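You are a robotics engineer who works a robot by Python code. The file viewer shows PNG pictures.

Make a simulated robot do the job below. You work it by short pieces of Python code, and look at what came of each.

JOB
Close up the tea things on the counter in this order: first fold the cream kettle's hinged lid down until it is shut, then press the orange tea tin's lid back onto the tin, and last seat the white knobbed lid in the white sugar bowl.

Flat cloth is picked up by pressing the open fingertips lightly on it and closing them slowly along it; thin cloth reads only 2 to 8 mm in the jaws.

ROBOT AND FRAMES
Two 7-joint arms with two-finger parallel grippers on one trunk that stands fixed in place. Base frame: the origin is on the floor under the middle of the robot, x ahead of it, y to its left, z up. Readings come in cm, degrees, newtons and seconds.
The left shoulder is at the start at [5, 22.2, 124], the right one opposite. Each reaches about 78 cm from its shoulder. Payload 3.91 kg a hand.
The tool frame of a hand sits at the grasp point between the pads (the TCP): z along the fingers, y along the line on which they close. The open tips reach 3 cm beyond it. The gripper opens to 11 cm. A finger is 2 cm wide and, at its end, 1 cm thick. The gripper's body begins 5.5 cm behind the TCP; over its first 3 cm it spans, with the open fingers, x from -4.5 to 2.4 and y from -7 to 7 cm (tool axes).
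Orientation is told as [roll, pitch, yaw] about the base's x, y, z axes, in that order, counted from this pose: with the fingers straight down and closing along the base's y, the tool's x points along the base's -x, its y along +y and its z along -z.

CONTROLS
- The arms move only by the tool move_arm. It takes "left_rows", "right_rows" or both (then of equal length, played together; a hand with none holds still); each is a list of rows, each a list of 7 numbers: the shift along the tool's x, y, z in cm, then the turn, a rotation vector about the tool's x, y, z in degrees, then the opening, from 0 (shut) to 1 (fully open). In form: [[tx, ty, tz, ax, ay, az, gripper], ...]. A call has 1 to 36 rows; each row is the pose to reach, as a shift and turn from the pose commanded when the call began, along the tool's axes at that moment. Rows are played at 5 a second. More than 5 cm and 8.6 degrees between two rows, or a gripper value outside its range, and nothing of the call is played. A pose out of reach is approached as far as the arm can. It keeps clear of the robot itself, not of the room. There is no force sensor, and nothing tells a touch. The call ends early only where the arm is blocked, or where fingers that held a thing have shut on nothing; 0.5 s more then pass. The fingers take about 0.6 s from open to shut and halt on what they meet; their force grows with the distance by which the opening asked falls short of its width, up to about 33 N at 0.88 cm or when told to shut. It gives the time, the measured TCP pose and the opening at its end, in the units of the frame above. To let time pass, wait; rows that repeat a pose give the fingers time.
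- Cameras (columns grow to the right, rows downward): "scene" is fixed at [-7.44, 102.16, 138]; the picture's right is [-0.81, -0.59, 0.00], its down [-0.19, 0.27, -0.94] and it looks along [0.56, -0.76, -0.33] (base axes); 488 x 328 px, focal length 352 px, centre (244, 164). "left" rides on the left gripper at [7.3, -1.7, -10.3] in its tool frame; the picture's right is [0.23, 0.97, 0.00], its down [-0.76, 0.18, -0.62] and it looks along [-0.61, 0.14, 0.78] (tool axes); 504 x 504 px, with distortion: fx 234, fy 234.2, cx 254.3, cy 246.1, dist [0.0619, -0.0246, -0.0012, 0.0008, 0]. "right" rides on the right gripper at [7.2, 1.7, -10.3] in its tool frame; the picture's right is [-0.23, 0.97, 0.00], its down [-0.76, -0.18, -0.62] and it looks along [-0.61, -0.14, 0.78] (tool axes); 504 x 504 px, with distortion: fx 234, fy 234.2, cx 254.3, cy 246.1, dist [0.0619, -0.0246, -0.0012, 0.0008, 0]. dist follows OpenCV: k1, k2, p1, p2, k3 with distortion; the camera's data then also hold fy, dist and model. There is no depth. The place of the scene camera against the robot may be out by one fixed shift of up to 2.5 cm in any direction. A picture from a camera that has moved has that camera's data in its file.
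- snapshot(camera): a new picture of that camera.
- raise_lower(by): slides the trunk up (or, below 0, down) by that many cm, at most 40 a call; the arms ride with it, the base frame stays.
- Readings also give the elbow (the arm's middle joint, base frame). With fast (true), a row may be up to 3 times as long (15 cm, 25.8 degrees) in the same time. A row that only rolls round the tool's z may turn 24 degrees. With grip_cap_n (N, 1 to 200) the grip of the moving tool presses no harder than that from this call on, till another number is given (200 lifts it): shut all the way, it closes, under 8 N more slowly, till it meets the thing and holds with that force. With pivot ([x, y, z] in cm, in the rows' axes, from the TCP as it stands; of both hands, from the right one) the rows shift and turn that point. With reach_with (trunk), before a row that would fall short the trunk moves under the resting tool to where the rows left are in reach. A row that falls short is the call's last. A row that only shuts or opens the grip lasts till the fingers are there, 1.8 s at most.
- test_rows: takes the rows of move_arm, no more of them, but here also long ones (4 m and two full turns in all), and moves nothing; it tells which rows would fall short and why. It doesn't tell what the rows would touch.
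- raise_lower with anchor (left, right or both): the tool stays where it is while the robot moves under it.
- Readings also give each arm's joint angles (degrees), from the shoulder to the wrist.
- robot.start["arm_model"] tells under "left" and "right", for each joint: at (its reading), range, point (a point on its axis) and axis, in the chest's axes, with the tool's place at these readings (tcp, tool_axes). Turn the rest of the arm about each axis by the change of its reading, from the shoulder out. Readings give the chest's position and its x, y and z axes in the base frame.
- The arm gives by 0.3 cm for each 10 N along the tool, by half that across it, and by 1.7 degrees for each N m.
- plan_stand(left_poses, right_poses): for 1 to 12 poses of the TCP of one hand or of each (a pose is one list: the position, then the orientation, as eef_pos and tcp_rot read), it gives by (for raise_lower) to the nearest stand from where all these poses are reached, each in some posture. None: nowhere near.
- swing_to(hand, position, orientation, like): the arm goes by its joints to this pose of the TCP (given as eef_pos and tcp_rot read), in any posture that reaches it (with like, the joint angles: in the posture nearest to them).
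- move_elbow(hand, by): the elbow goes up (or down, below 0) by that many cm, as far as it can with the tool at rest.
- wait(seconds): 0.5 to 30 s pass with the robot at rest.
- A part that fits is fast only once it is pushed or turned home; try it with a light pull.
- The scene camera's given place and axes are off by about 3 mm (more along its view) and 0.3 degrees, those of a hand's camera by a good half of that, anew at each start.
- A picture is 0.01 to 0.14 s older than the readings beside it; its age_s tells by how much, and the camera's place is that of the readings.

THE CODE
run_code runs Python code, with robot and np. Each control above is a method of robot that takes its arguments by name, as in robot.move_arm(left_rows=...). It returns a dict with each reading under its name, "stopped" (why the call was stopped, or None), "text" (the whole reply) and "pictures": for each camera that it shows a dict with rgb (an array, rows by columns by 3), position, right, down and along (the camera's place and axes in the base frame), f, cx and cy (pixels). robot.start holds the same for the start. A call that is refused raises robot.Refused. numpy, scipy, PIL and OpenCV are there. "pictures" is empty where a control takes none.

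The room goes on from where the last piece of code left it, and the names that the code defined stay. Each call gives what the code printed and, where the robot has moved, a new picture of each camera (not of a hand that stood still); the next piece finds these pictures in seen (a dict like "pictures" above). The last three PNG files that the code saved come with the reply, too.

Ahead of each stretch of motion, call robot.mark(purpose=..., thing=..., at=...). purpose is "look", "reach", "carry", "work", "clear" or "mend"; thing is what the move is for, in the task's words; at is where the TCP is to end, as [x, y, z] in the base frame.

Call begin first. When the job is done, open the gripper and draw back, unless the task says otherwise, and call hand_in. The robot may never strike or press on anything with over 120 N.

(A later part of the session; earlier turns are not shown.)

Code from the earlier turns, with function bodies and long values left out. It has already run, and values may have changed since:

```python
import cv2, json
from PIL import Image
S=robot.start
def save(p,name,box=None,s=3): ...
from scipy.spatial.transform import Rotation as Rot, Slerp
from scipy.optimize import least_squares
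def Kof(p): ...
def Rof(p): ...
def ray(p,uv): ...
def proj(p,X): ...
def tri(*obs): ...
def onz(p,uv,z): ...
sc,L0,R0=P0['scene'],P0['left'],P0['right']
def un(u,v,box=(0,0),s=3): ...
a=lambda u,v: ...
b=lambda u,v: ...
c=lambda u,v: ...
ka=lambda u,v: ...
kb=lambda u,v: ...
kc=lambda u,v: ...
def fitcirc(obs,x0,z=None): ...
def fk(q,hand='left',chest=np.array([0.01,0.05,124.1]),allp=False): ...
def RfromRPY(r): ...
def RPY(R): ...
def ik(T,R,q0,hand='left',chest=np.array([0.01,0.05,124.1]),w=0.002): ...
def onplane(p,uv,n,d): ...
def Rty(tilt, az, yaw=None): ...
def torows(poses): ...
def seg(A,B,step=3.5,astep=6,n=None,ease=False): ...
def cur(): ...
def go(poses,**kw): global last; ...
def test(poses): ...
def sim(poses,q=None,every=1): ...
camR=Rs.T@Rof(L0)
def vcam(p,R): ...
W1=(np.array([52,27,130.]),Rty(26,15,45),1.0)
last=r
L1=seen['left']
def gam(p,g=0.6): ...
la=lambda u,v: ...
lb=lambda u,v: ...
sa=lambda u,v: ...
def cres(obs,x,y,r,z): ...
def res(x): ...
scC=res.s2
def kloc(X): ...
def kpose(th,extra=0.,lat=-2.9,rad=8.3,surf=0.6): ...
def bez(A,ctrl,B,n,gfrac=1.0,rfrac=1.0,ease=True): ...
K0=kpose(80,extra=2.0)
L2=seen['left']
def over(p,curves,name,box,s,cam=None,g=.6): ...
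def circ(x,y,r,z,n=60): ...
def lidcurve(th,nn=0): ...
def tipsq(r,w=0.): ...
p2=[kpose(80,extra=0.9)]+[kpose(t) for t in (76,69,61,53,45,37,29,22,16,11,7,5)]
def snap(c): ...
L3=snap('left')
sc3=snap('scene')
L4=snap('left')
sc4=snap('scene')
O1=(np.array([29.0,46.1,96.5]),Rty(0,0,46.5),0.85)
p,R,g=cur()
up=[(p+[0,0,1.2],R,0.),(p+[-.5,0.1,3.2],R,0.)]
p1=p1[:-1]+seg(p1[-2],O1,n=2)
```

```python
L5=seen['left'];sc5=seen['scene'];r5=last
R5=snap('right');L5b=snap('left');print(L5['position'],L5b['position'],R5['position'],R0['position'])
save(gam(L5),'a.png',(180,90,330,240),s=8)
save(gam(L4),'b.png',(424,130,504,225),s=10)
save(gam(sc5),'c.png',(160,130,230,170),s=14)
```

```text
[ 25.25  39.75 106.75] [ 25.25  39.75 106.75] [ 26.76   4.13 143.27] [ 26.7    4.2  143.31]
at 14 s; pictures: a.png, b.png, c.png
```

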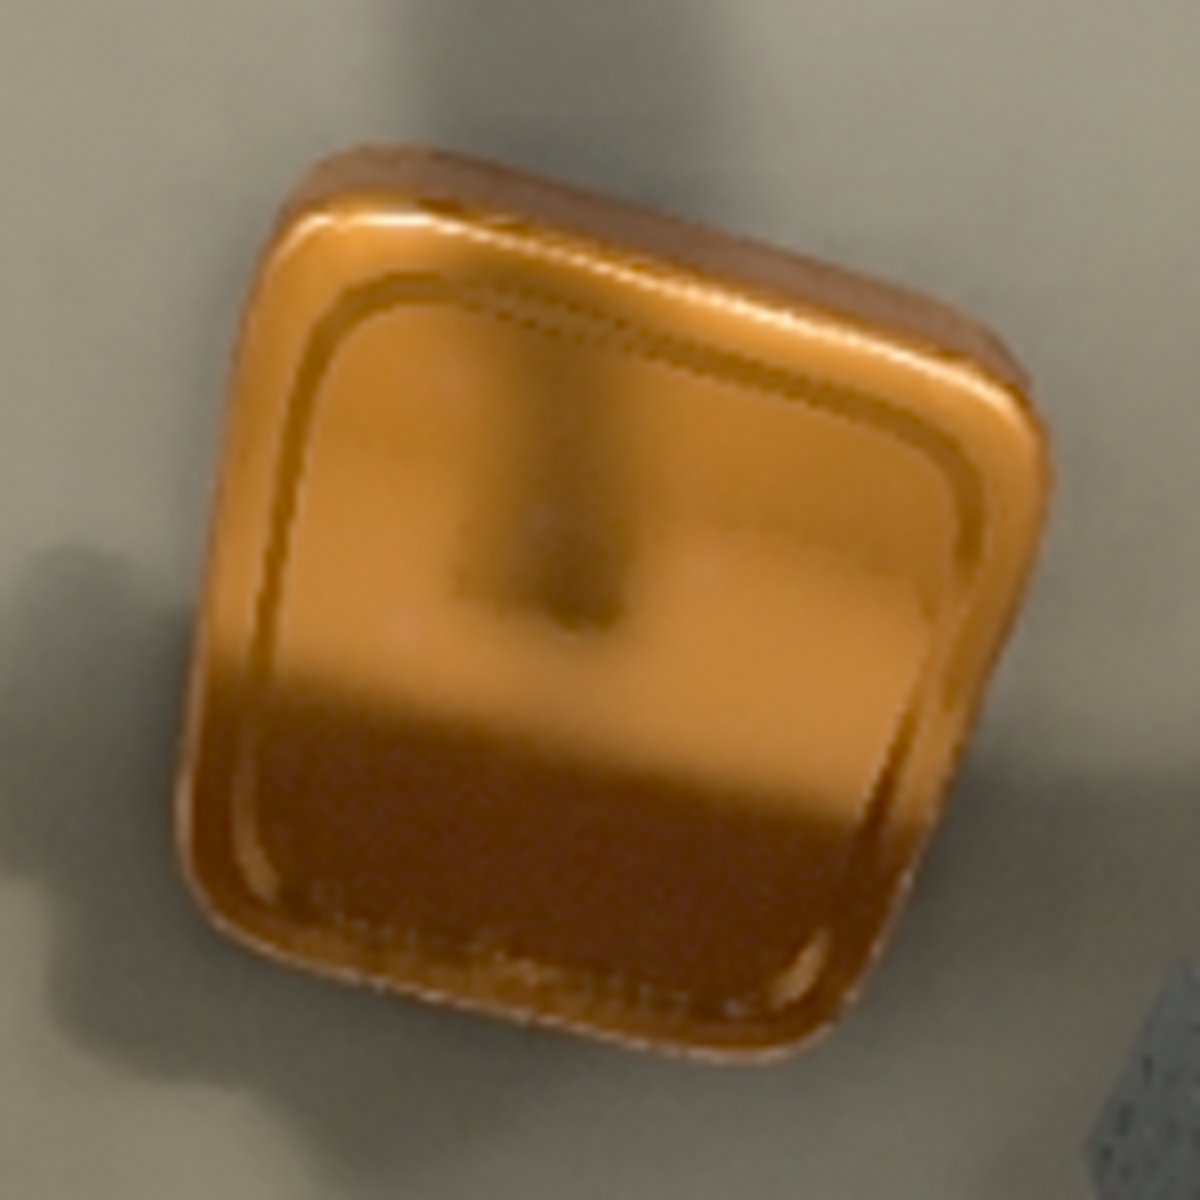

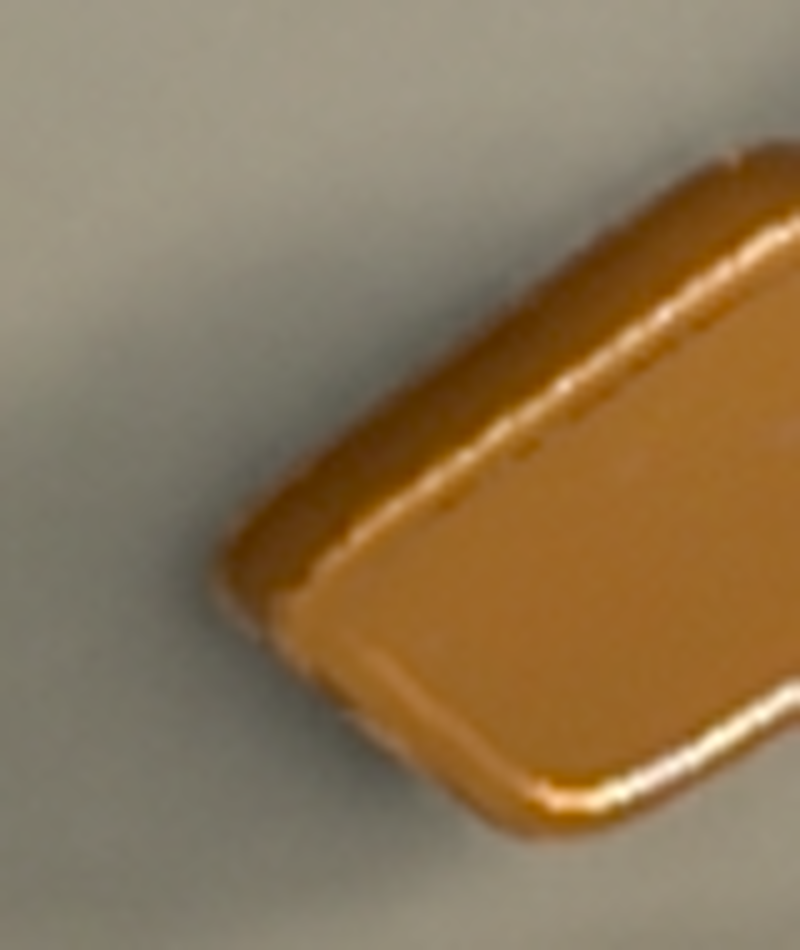

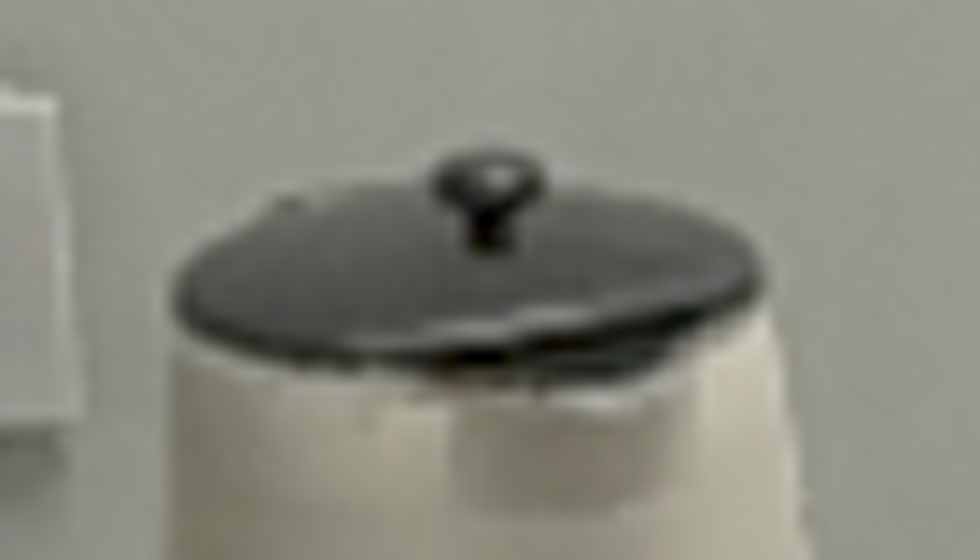

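```python
from scipy.spatial import ConvexHull
def rsq(x,y,yaw,w,rc,z,n=10,w2=None,m=0):
    w2=w if w2 is None else w2;P=[]
    for k,(sx,sy) in enumerate([(1,1),(-1,1),(-1,-1),(1,-1)]):
        t=np.linspace(k*np.pi/2,(k+1)*np.pi/2,n);P.append(np.stack([sx*(w/2-rc)+rc*np.cos(t),sy*(w2/2-rc)+rc*np.sin(t)],1))
    if m: P=[np.vstack([P[k],np.linspace(P[k][-1],P[(k+1)%4][0],m+2)[1:-1]]) for k in range(4)]
    P=np.vstack(P);c_,s_=np.cos(np.radians(yaw)),np.sin(np.radians(yaw))
    return np.stack([x+c_*P[:,0]-s_*P[:,1],y+s_*P[:,0]+c_*P[:,1],np.full(len(P),z)],1)
def silres(obs,X):
    cache={};out=[]
    for p,uv in obs:
        if id(p) not in cache: cache[id(p)]=ConvexHull(proj(p,X)).equations
        E=cache[id(p)];out.append((E[:,:2]@np.array(uv)+E[:,2]).max())
    return np.array(out)
oa=lambda u,v:(L5,un(u,v,(180,90),8)); ob=lambda u,v:(L4,un(u,v,(424,130),10))
osil5=[oa(*x) for x in [(385,143),(520,170),(700,222),(900,285),(995,335),(1054,460),(1020,610),(965,760),(885,950),(830,1035),(740,1066),(560,1038),(350,990),(215,930),(173,830),(195,620),(225,400),(262,250),(310,172)]]
osil=osil5+[ob(*x) for x in [(740,150),(600,240),(400,390),(240,525),(215,585),(330,700),(450,800),(550,840),(700,790)]]+[b(*x) for x in [(672,645),(720,605),(775,577),(808,625),(827,678),(780,718),(727,742),(692,700)]]+[c(*x) for x in [(902,25),(930,85),(975,128)]]+[(scC,kb(*x)[1]) for x in [(980,515),(1020,485),(1120,478),(1175,510),(1040,650),(1150,640)]]
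def lidX(x): return np.vstack([rsq(x[0],x[1],x[2],x[3],x[4],x[5]),rsq(x[0],x[1],x[2],x[3],x[4],x[6]-.2),rsq(x[0],x[1],x[2],x[3]-.4,x[4]-.2,x[6])])
s=least_squares(lambda x:silres(osil,lidX(x)),[29,46,46.5,7.6,1.2,86.2,88.4]);print(s.x,s.fun.round(1));OL=s.x
s=least_squares(lambda x:silres(osil[:-9],lidX(x)),[29,46,46.5,7.6,1.2,86.2,88.4]);print(s.x,s.fun.round(1))
```

```text
[29.11 46.16 45.6   7.87  1.59 86.89 88.57] [ 0.8  0.7  0.7  0.2  0.  -0.8 -0.8 -0.2 -0.6 -0.   0.3  1.1  0.9  0.6  0.2  0.1 -0.5 -0.2  1.2 -0.4 -0.4 -0.3 -0.4  0.4  0.2  0.4 -0.1  0.4 -0.4
 -0.8 -1.  -1.2 -0.4  0.5  0.3  0.1 -0.8 -0.6 -2.4 -0.9 -1.1 -1.6 -1.   1.3  1.7]
[29.12 46.12 45.28  7.85  1.58 86.93 88.68] [ 0.5  0.5  0.7  0.3  0.3 -0.5 -0.8 -0.  -0.3 -0.1 -0.1  0.7  0.6  0.1 -0.5 -0.4 -0.9 -0.6  0.7 -0.3 -0.3 -0.3 -0.3  0.7  0.5  0.6 -0.2  0.1 -0.5
 -0.8 -0.8 -1.  -0.3  0.4  0.1 -0. ]
at 14 s; pictures: none, as the robot has not moved
```

```python
def adj(p,d):
    q=dict(p);M=Rof(p);q['position']=p['position']+M@d[:3];M2=M@Rot.from_rotvec(np.radians(d[3:6])).as_matrix()
    q['right'],q['down'],q['along']=M2.T;return q
def bundle(fun,x0,cams,sig,common=None,px=.4):
    # cams: list of pics ; sig: list of (pos,ang) ; common: flags for shared hand-eye error
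    n=len(x0)
    def mk(x):
        h=x[n:n+6];mp={}
        for i,p in enumerate(cams): mp[id(p)]=adj(p,x[n+6+6*i:n+12+6*i]+(h if common[i] else 0))
        return mp
    def res(x):
        mp=mk(x);f=lambda O:[(mp.get(id(p),p),uv) for p,uv in O]
        pr=[x[n:n+3]/.18,x[n+3:n+6]/.18]
        for i,(sp,sa_) in enumerate(sig): pr+=[x[n+6+6*i:n+9+6*i]/sp,x[n+9+6*i:n+12+6*i]/sa_]
        return np.r_[np.array(fun(x[:n],f))/px,np.concatenate(pr)]
    s=least_squares(res,np.r_[x0,np.zeros(6+6*len(cams))])
    sd=np.sqrt(np.diag(np.linalg.pinv(s.jac.T@s.jac)))[:n]
    return s.x[:n],sd,s.fun[:-(6+6*len(cams))]*px,s.x[n:].reshape(-1,6),mk(s.x)
def lidX2(x): return np.vstack([rsq(x[0],x[1],x[2],x[3],x[4],x[5],w2=x[7]),rsq(x[0],x[1],x[2],x[3],x[4],x[6]-.2,w2=x[7]),rsq(x[0],x[1],x[2],x[3]-.4,x[4]-.2,x[6],w2=x[7]-.4)])
out=bundle(lambda x,f:silres(f(osil),lidX2(x)),np.r_[OL,7.8],[L0,L4,L5,R0,scC],[(.06,.12)]*3+[(.2,.22),(.4,.25)],[1,1,1,0,0])
for o in out[:4]: print(o.round(2))
over(L5,[lidX2(out[0])],'a.png',(180,90,330,240),8,cam=out[4][id(L5)])
```

```text
[29.14 46.1  45.49  7.75  1.54 87.03 88.92  7.62]
[0.13 0.13 0.34 0.07 0.05 0.2  0.22 0.06]
[ 0.14 -0.08  0.09 -0.35  0.19 -0.22 -0.21  0.44  0.08 -0.01 -0.3   0.39  0.2  -0.04 -0.05  0.12 -0.4  -0.24  0.75  0.21 -0.08 -0.02 -0.26  0.36
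  0.05  0.18 -0.46  0.21 -0.21 -0.29  0.03 -0.21 -0.04 -0.   -0.26  0.03 -0.39  0.93 -0.73 -0.47  0.29 -0.2  -0.51 -0.18  0.15]
[[-0.04  0.02  0.12  0.03  0.15 -0.01]
 [-0.01 -0.01 -0.01  0.05 -0.03 -0.02]
 [ 0.03  0.   -0.02  0.    0.1   0.04]
 [-0.02  0.01  0.04 -0.03 -0.01 -0.02]
 [ 0.01  0.06 -0.01 -0.05 -0.02  0.11]
 [-0.02 -0.33 -0.1   0.18 -0.02 -0.07]]
at 14 s; pictures: a.png
```

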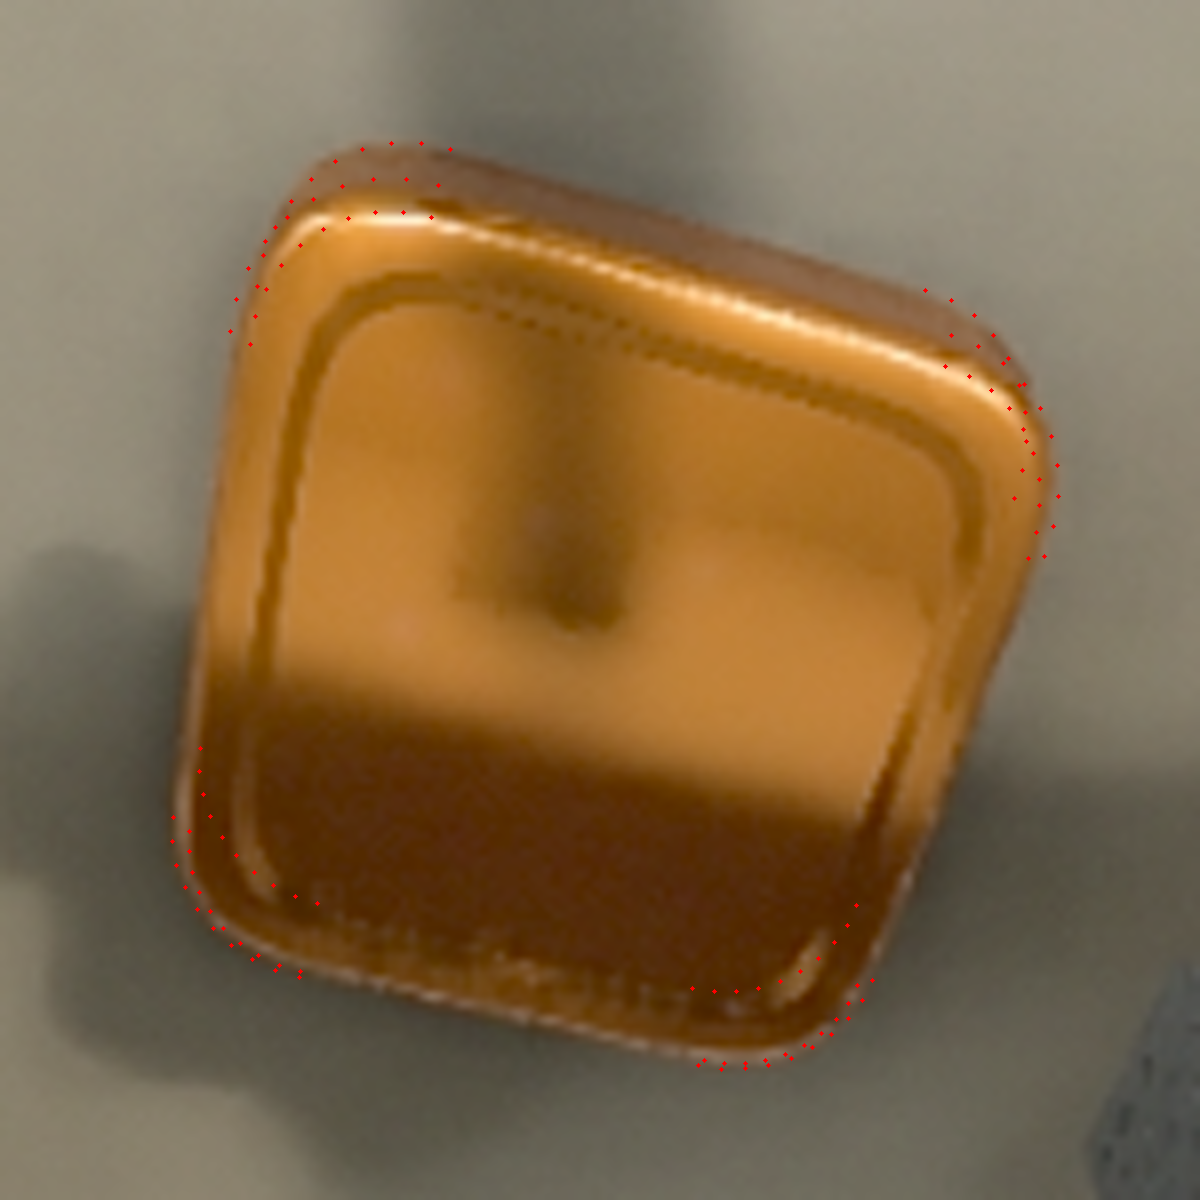

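```python
G=(np.array([29.13,46.11,90.1]),Rty(0,0,45.5),0.85)
p1=seg(cur(),G,n=4,ease=True)+[(G[0],G[1],0.72),(G[0],G[1],0.55)]
robot.mark(purpose='reach',thing="orange tea tin's lid",at=G[0].tolist())
r=go(p1)
```

```text
stopped None t 16.3 pos [29.18, 46.21, 90.14] cmd [29.13 46.11 90.1 ] rot [-0.2, -0.1, 45.5] cmd [ 0.   0.  45.5] w 8.07 q [96.0, 94.4, -125.7, 109.4, -101.2, 62.2, -116.6] elbow [4.55, 51.85, 122.78] chest [-0.07, -0.01, 124.06]
at 16 s; pictures: scene, left
```

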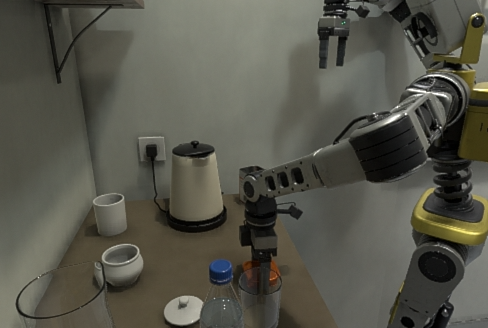

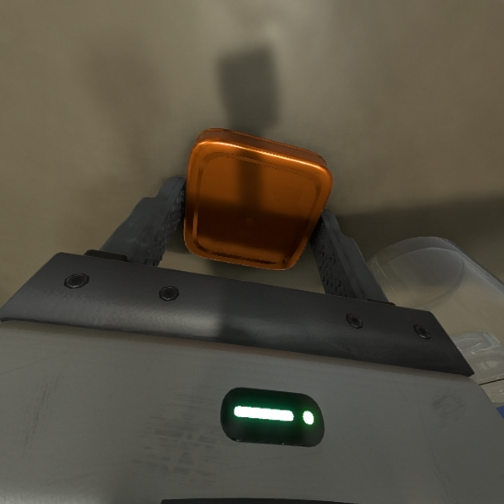

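```python
L6=seen['left'];sc6=seen['scene'];r6=last
rr=robot.snapshot(camera='left');print(rr['text']);print(L6['position'],rr['pictures']['left']['position'])
over(L6,[lidX2(out[0])],'a.png',(150,110,370,290),6)
save(gam(sc6),'b.png',(230,240,300,310),s=14)
```

```text
taken
[ 25.26  39.76 100.39] [ 25.26  39.76 100.39]
at 16 s; pictures: a.png, b.png
```

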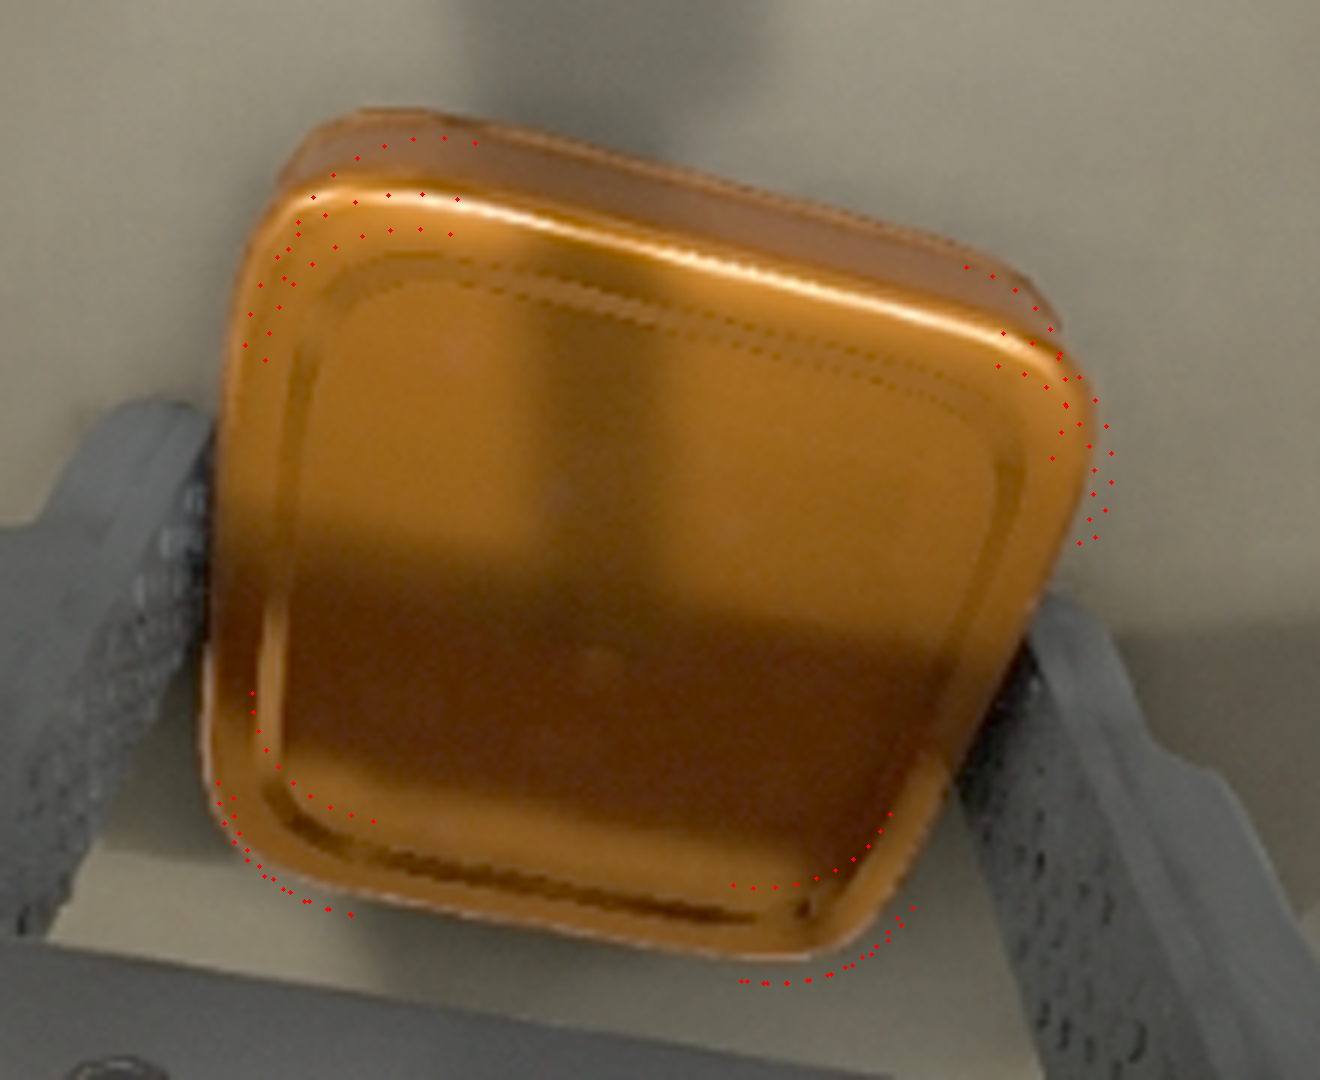

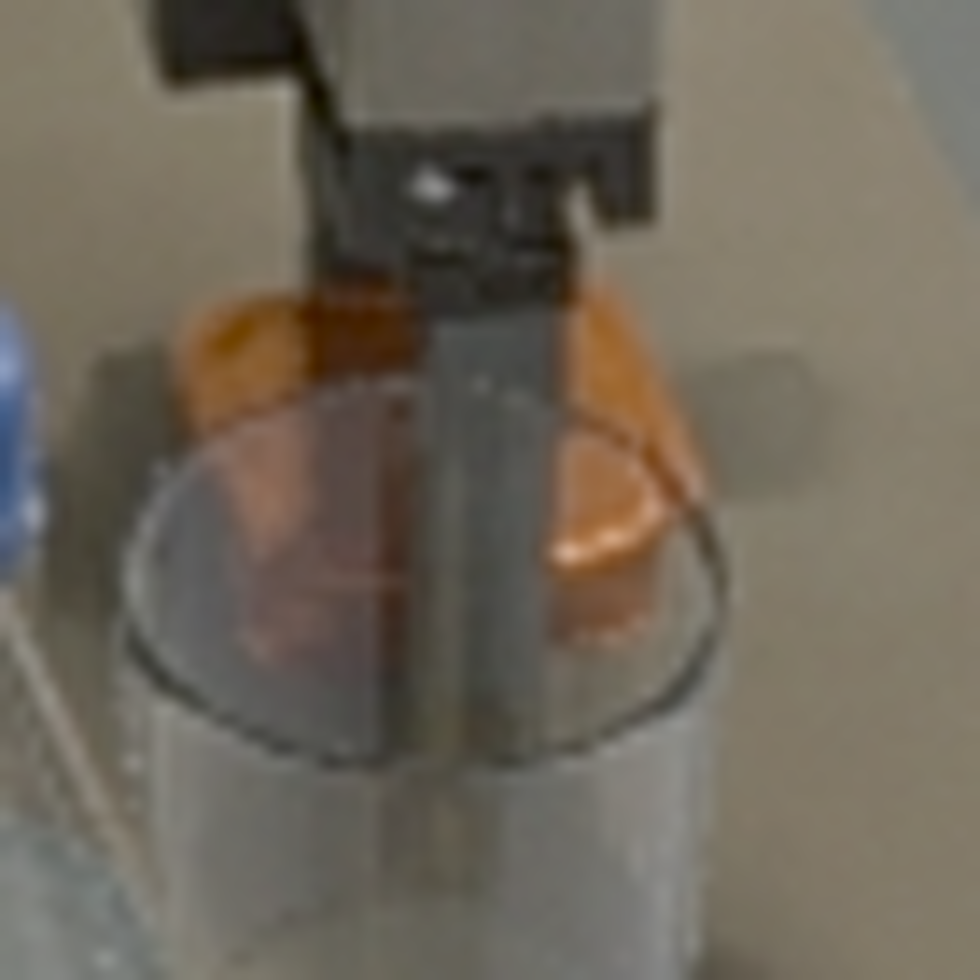

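```python
def rect(p,cen,yaw,z,half=6,ppc=80,cam=None,g=.6):
    n=int(2*half*ppc);xs=(np.arange(n)+.5)/ppc-half;U,V=np.meshgrid(xs,xs)
    c_,s_=np.cos(np.radians(yaw)),np.sin(np.radians(yaw))
    # picture down = yaw direction, right = yaw+90
    X=np.stack([cen[0]+V*c_-U*s_,cen[1]+V*s_+U*c_,np.full_like(U,z)],-1).reshape(-1,3)
    q=proj(p if cam is None else cam,X).reshape(n,n,2).astype(np.float32)
    return cv2.remap(gam(p,g),q[...,0],q[...,1],cv2.INTER_CUBIC)
def grid(im,half=6,ppc=80):
    im=im.copy()
    for i in range(-half,half+1):
        for j in range(-half,half+1):
            cv2.circle(im,(int((i+half)*ppc),int((j+half)*ppc)),2,(0,255,255) if i and j else (255,0,0),-1)
    return im
Image.fromarray(np.hstack([grid(rect(L5,(29.13,46.11),45.5,88.4)),grid(rect(L6,(29.13,46.11),45.5,88.4))])).save('a.png')
for L,r_ in [(L0,S),(L5,r5),(L6,r6)]:
    R=RfromRPY(r_['left_tcp_rot']);print(R.T@(L['position']-np.array(r_['left_eef_pos'])),Rot.from_matrix(camR.T@R.T@Rof(L)).as_rotvec(degrees=True))
```

```text
[  7.12  -1.58 -10.52] [-0.  0. -0.]
[  7.12  -1.67 -10.35] [-0.01  0.12 -0.21]
[  7.33  -1.76 -10.26] [ 0.02  0.15 -0.17]
at 16 s; pictures: a.png
```

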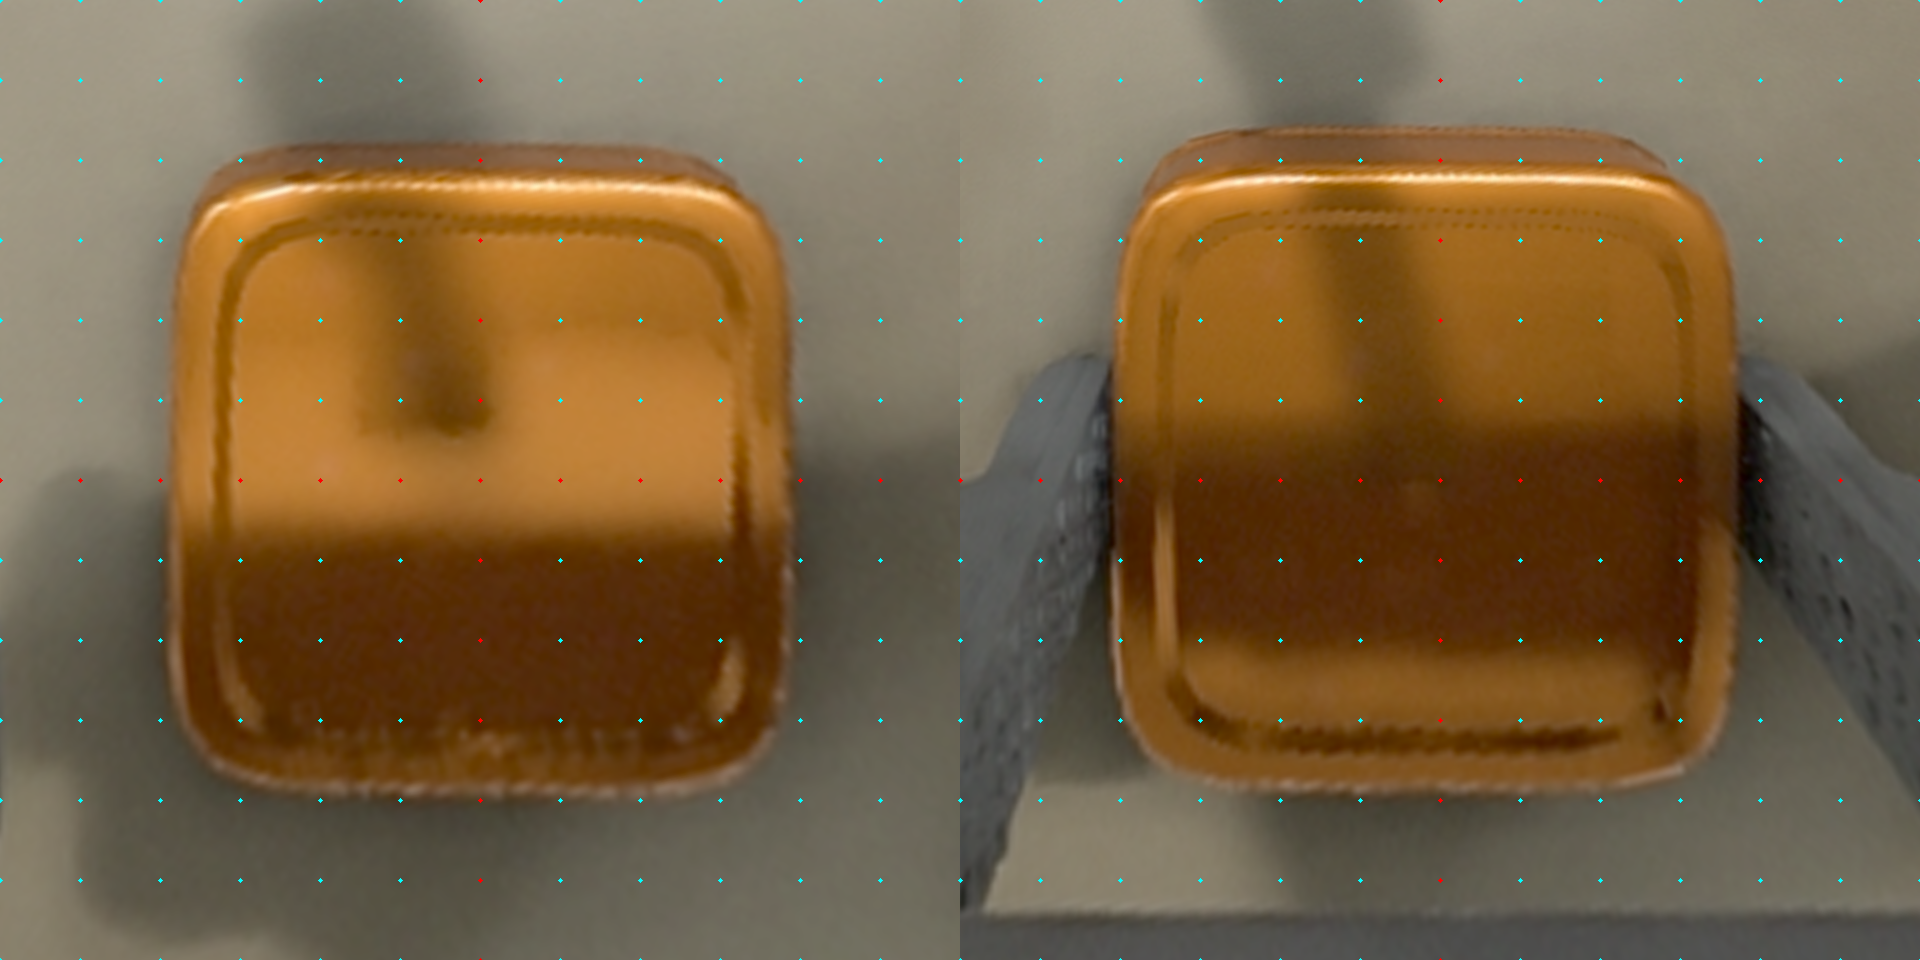

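```python
T1=(np.array([48.9,20.0,106.0]),Rty(0,0,69),0.55)
p,R,g=cur()
up=[(p+[0,0,1.0],R,g),(p+[0,0,3.0],R,g)]
p1=bez(up[-1],[p+[1,-1,13],[37,35,107]],T1,12,ease=False)
p1=p1[:-1]+seg(p1[-2],T1,n=2)
sim(up+p1,every=4);test(up+p1)
robot.mark(purpose='carry',thing="orange tea tin's lid",at=[52.9,14.7,101.5])
r=go(up+p1)
```

```text
[29.13 46.11 91.1 ] [  97.   96. -124.  110. -101.   65. -117.] err 0.00 elb [  4.  52. 123.]
[ 32.04  42.25 101.1 ] [ 105.   94. -113.  117.  -94.   84. -105.] err 0.00 elb [  5.  52. 123.]
[ 39.13  32.65 105.44] [ 107.   71. -109.  113.  -86.   85.  -80.] err 0.00 elb [ 16.  50. 127.]
[ 46.92  22.51 106.12] [ 103.   47. -106.   97.  -82.   82.  -65.] err 0.00 elb [ 26.  43. 129.]
[ 48.9  20.  106. ] [ 102.   40. -106.   91.  -81.   82.  -62.] err 0.00 elb [ 28.  40. 129.]
every row is in reach
stopped None t 19.8 pos [49.07, 20.11, 105.94] cmd [ 48.9  20.  106. ] rot [-0.1, -0.1, 68.9] cmd [ 0.  0. 69.] w 8.07 q [101.7, 40.4, -105.1, 90.5, -81.2, 82.5, -62.6] elbow [28.52, 40.06, 128.54] chest [-0.03, 0.05, 123.94]
at 20 s; pictures: scene, left
```

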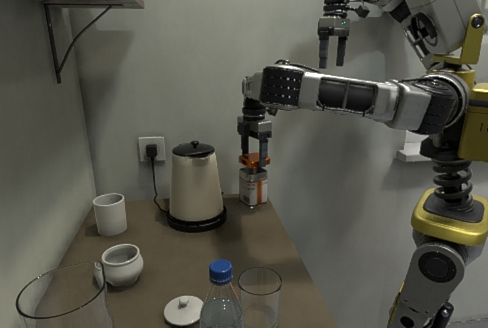

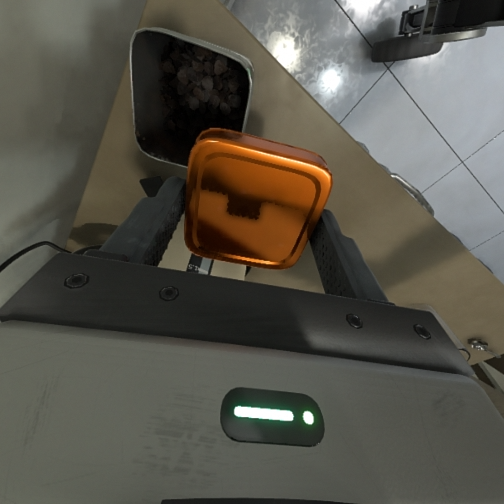

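```python
L7=seen['left'];sc7=seen['scene'];r7=last;R7=snap('right')
Image.fromarray(np.hstack([grid(rect(L7,(52.9,14.7),69,97.7)),grid(rect(L7,(48.9,20.0),69,104.3))])).save('a.png')
save(gam(sc7),'b.png',(220,135,290,215),s=14)
save(gam(R7),'c.png',(285,130,385,230),s=10)
R=RfromRPY(r7['left_tcp_rot']);print(R.T@(L7['position']-np.array(r7['left_eef_pos'])),Rot.from_matrix(camR.T@R.T@Rof(L7)).as_rotvec(degrees=True))
for L,W in[(L1,W1),(L2,K0),(L5,O1),(L6,G),(L7,T1)]:
    print('vs cmd',W[1].T@(L['position']-W[0]),Rot.from_matrix(camR.T@W[1].T@Rof(L)).as_rotvec(degrees=True))
```

```text
[  7.24  -1.6  -10.28] [ 0.03  0.14 -0.22]
vs cmd [  7.06  -1.69 -10.22] [ 0.08 -0.1  -0.21]
vs cmd [  7.17  -1.68 -10.26] [ 0.04 -0.04  0.06]
vs cmd [  7.19  -1.65 -10.25] [-0.16 -0.   -0.44]
vs cmd [  7.24  -1.69 -10.29] [-0.03 -0.02 -0.3 ]
vs cmd [  7.1   -1.69 -10.21] [-0.05 -0.02 -0.22]
at 20 s; pictures: a.png, b.png, c.png
```

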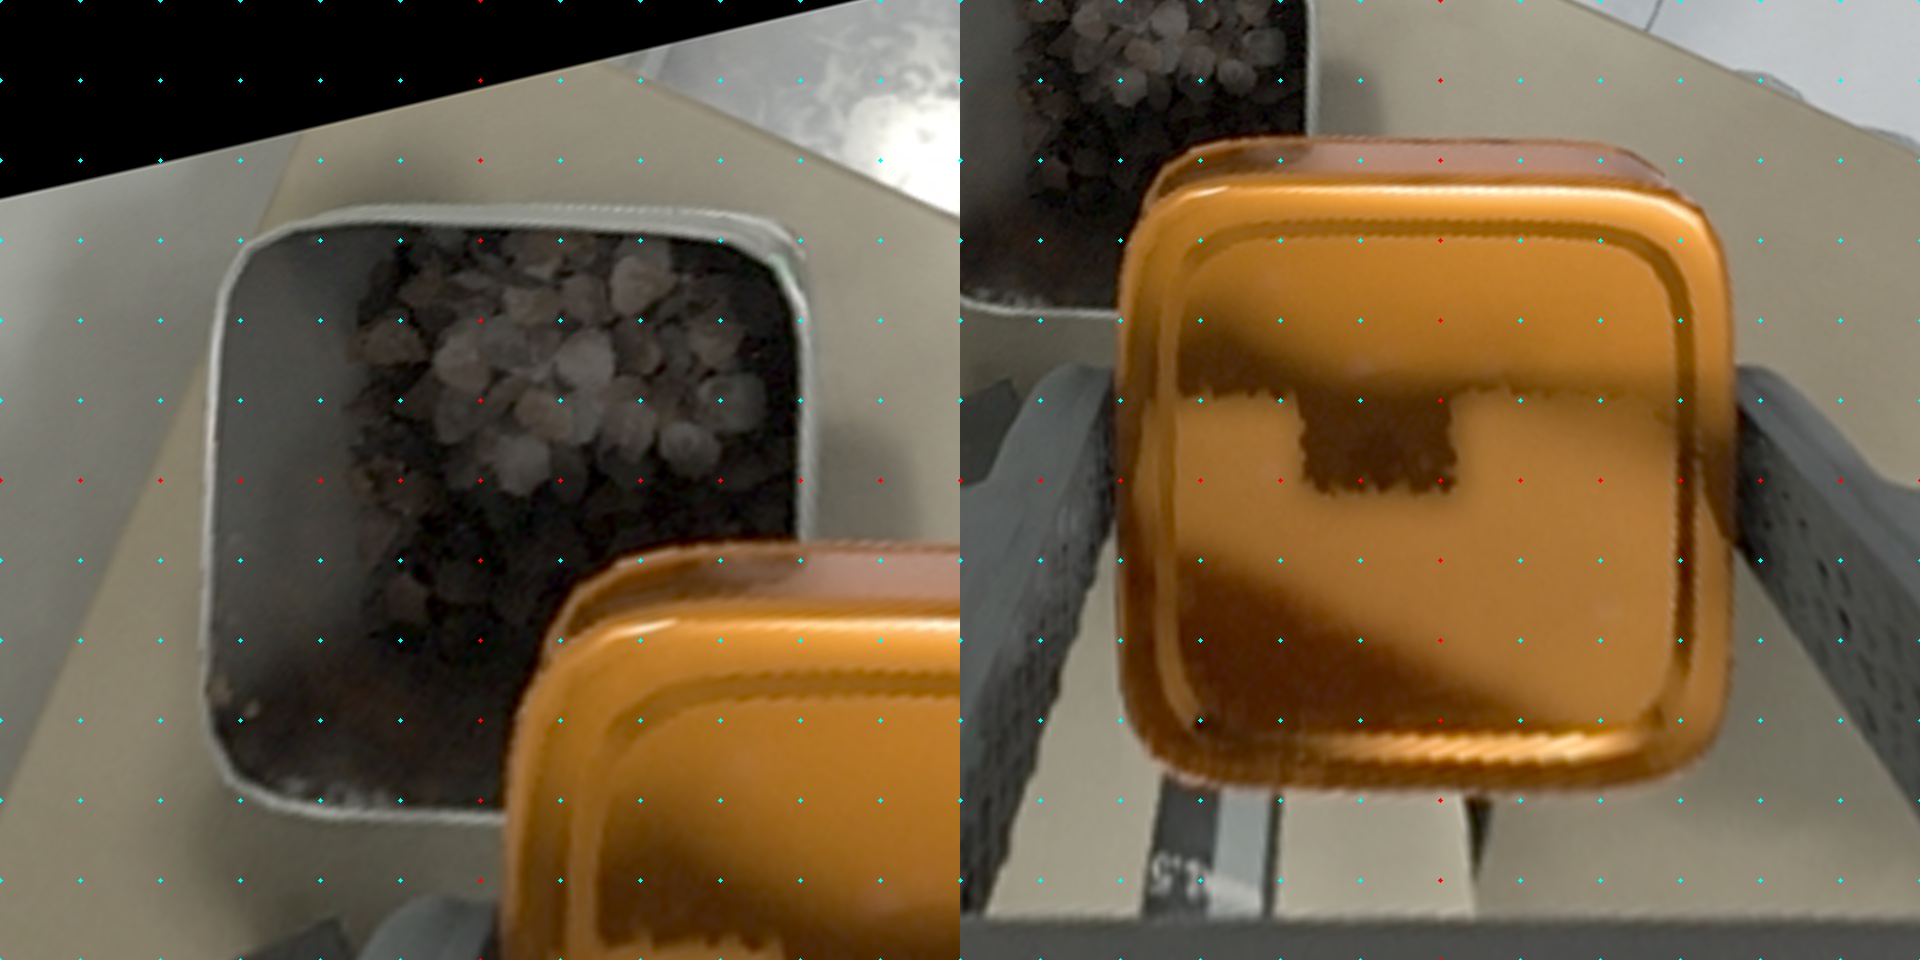

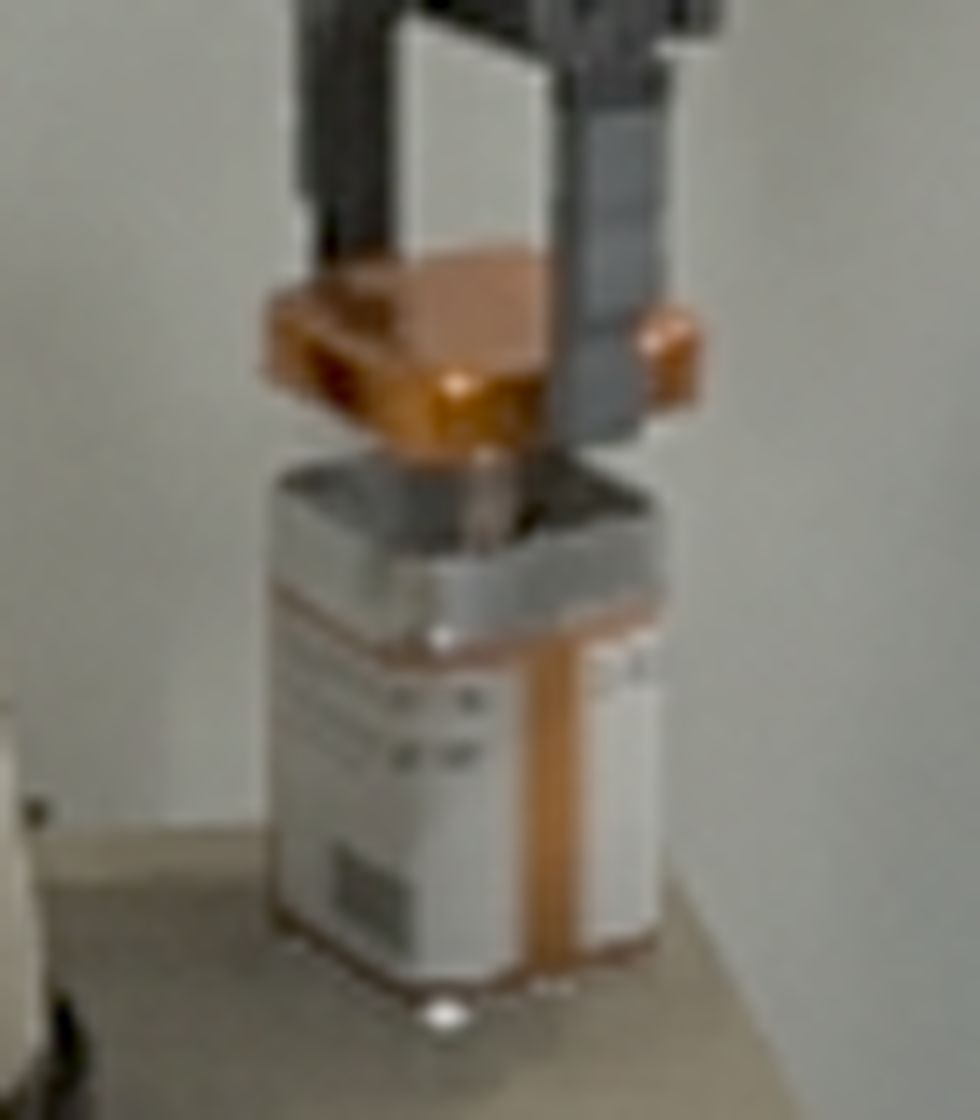

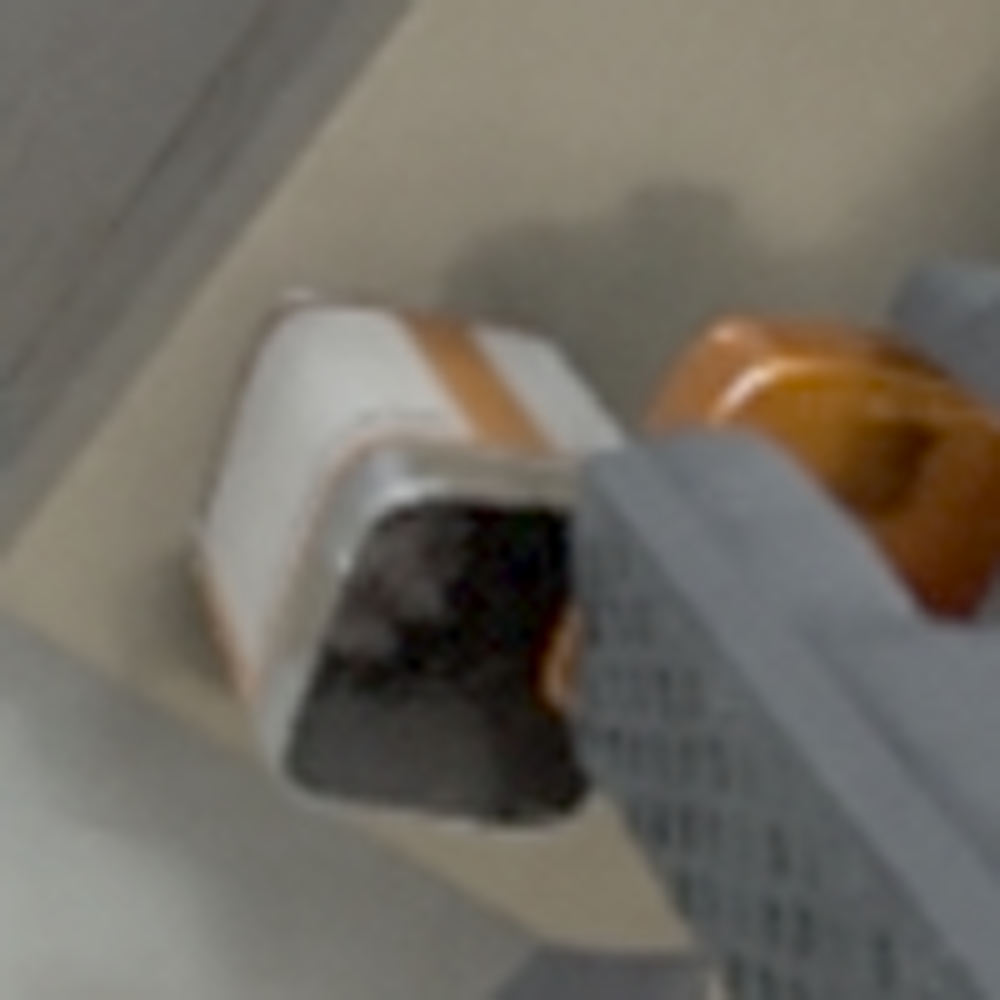

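```python
def VU(V,U,yaw): 
    c_,s_=np.cos(np.radians(yaw)),np.sin(np.radians(yaw));return np.array([V*c_-U*s_,V*s_+U*c_,0])
TC=np.array([52.9,14.7,97.7])+VU(.51,.31,69);print(TC)
tp=TC-VU(.05,-.175,67.8);tp[2]=102.5
T2=(tp,Rty(0,0,67.8),.55)
p1=bez(cur(),[tp+[0,0,3]],T2,6,rfrac=.7)
r=go(p1)
L8=snap('left');sc8=snap('scene');R8=snap('right');r8=last
Image.fromarray(np.hstack([grid(rect(L8,TC,67.4,97.7)),grid(rect(L8,TC,67.4,100.8))])).save('a.png')
save(gam(sc8),'b.png',(220,135,290,215),s=14)
save(gam(R8),'c.png',(285,130,385,230),s=10)
```

```text
[52.79 15.29 97.7 ]
stopped None t 21.3 pos [52.64, 15.27, 102.6] cmd [ 52.61  15.31 102.5 ] rot [0.2, 0.0, 67.7] cmd [ 0.   0.  67.8] w 8.07 q [96.1, 28.7, -104.8, 77.4, -82.0, 79.9, -65.1] elbow [31.89, 34.79, 126.62] chest [-0.01, 0.03, 123.94]
at 21 s; pictures: scene, left, a.png, b.png, c.png
```

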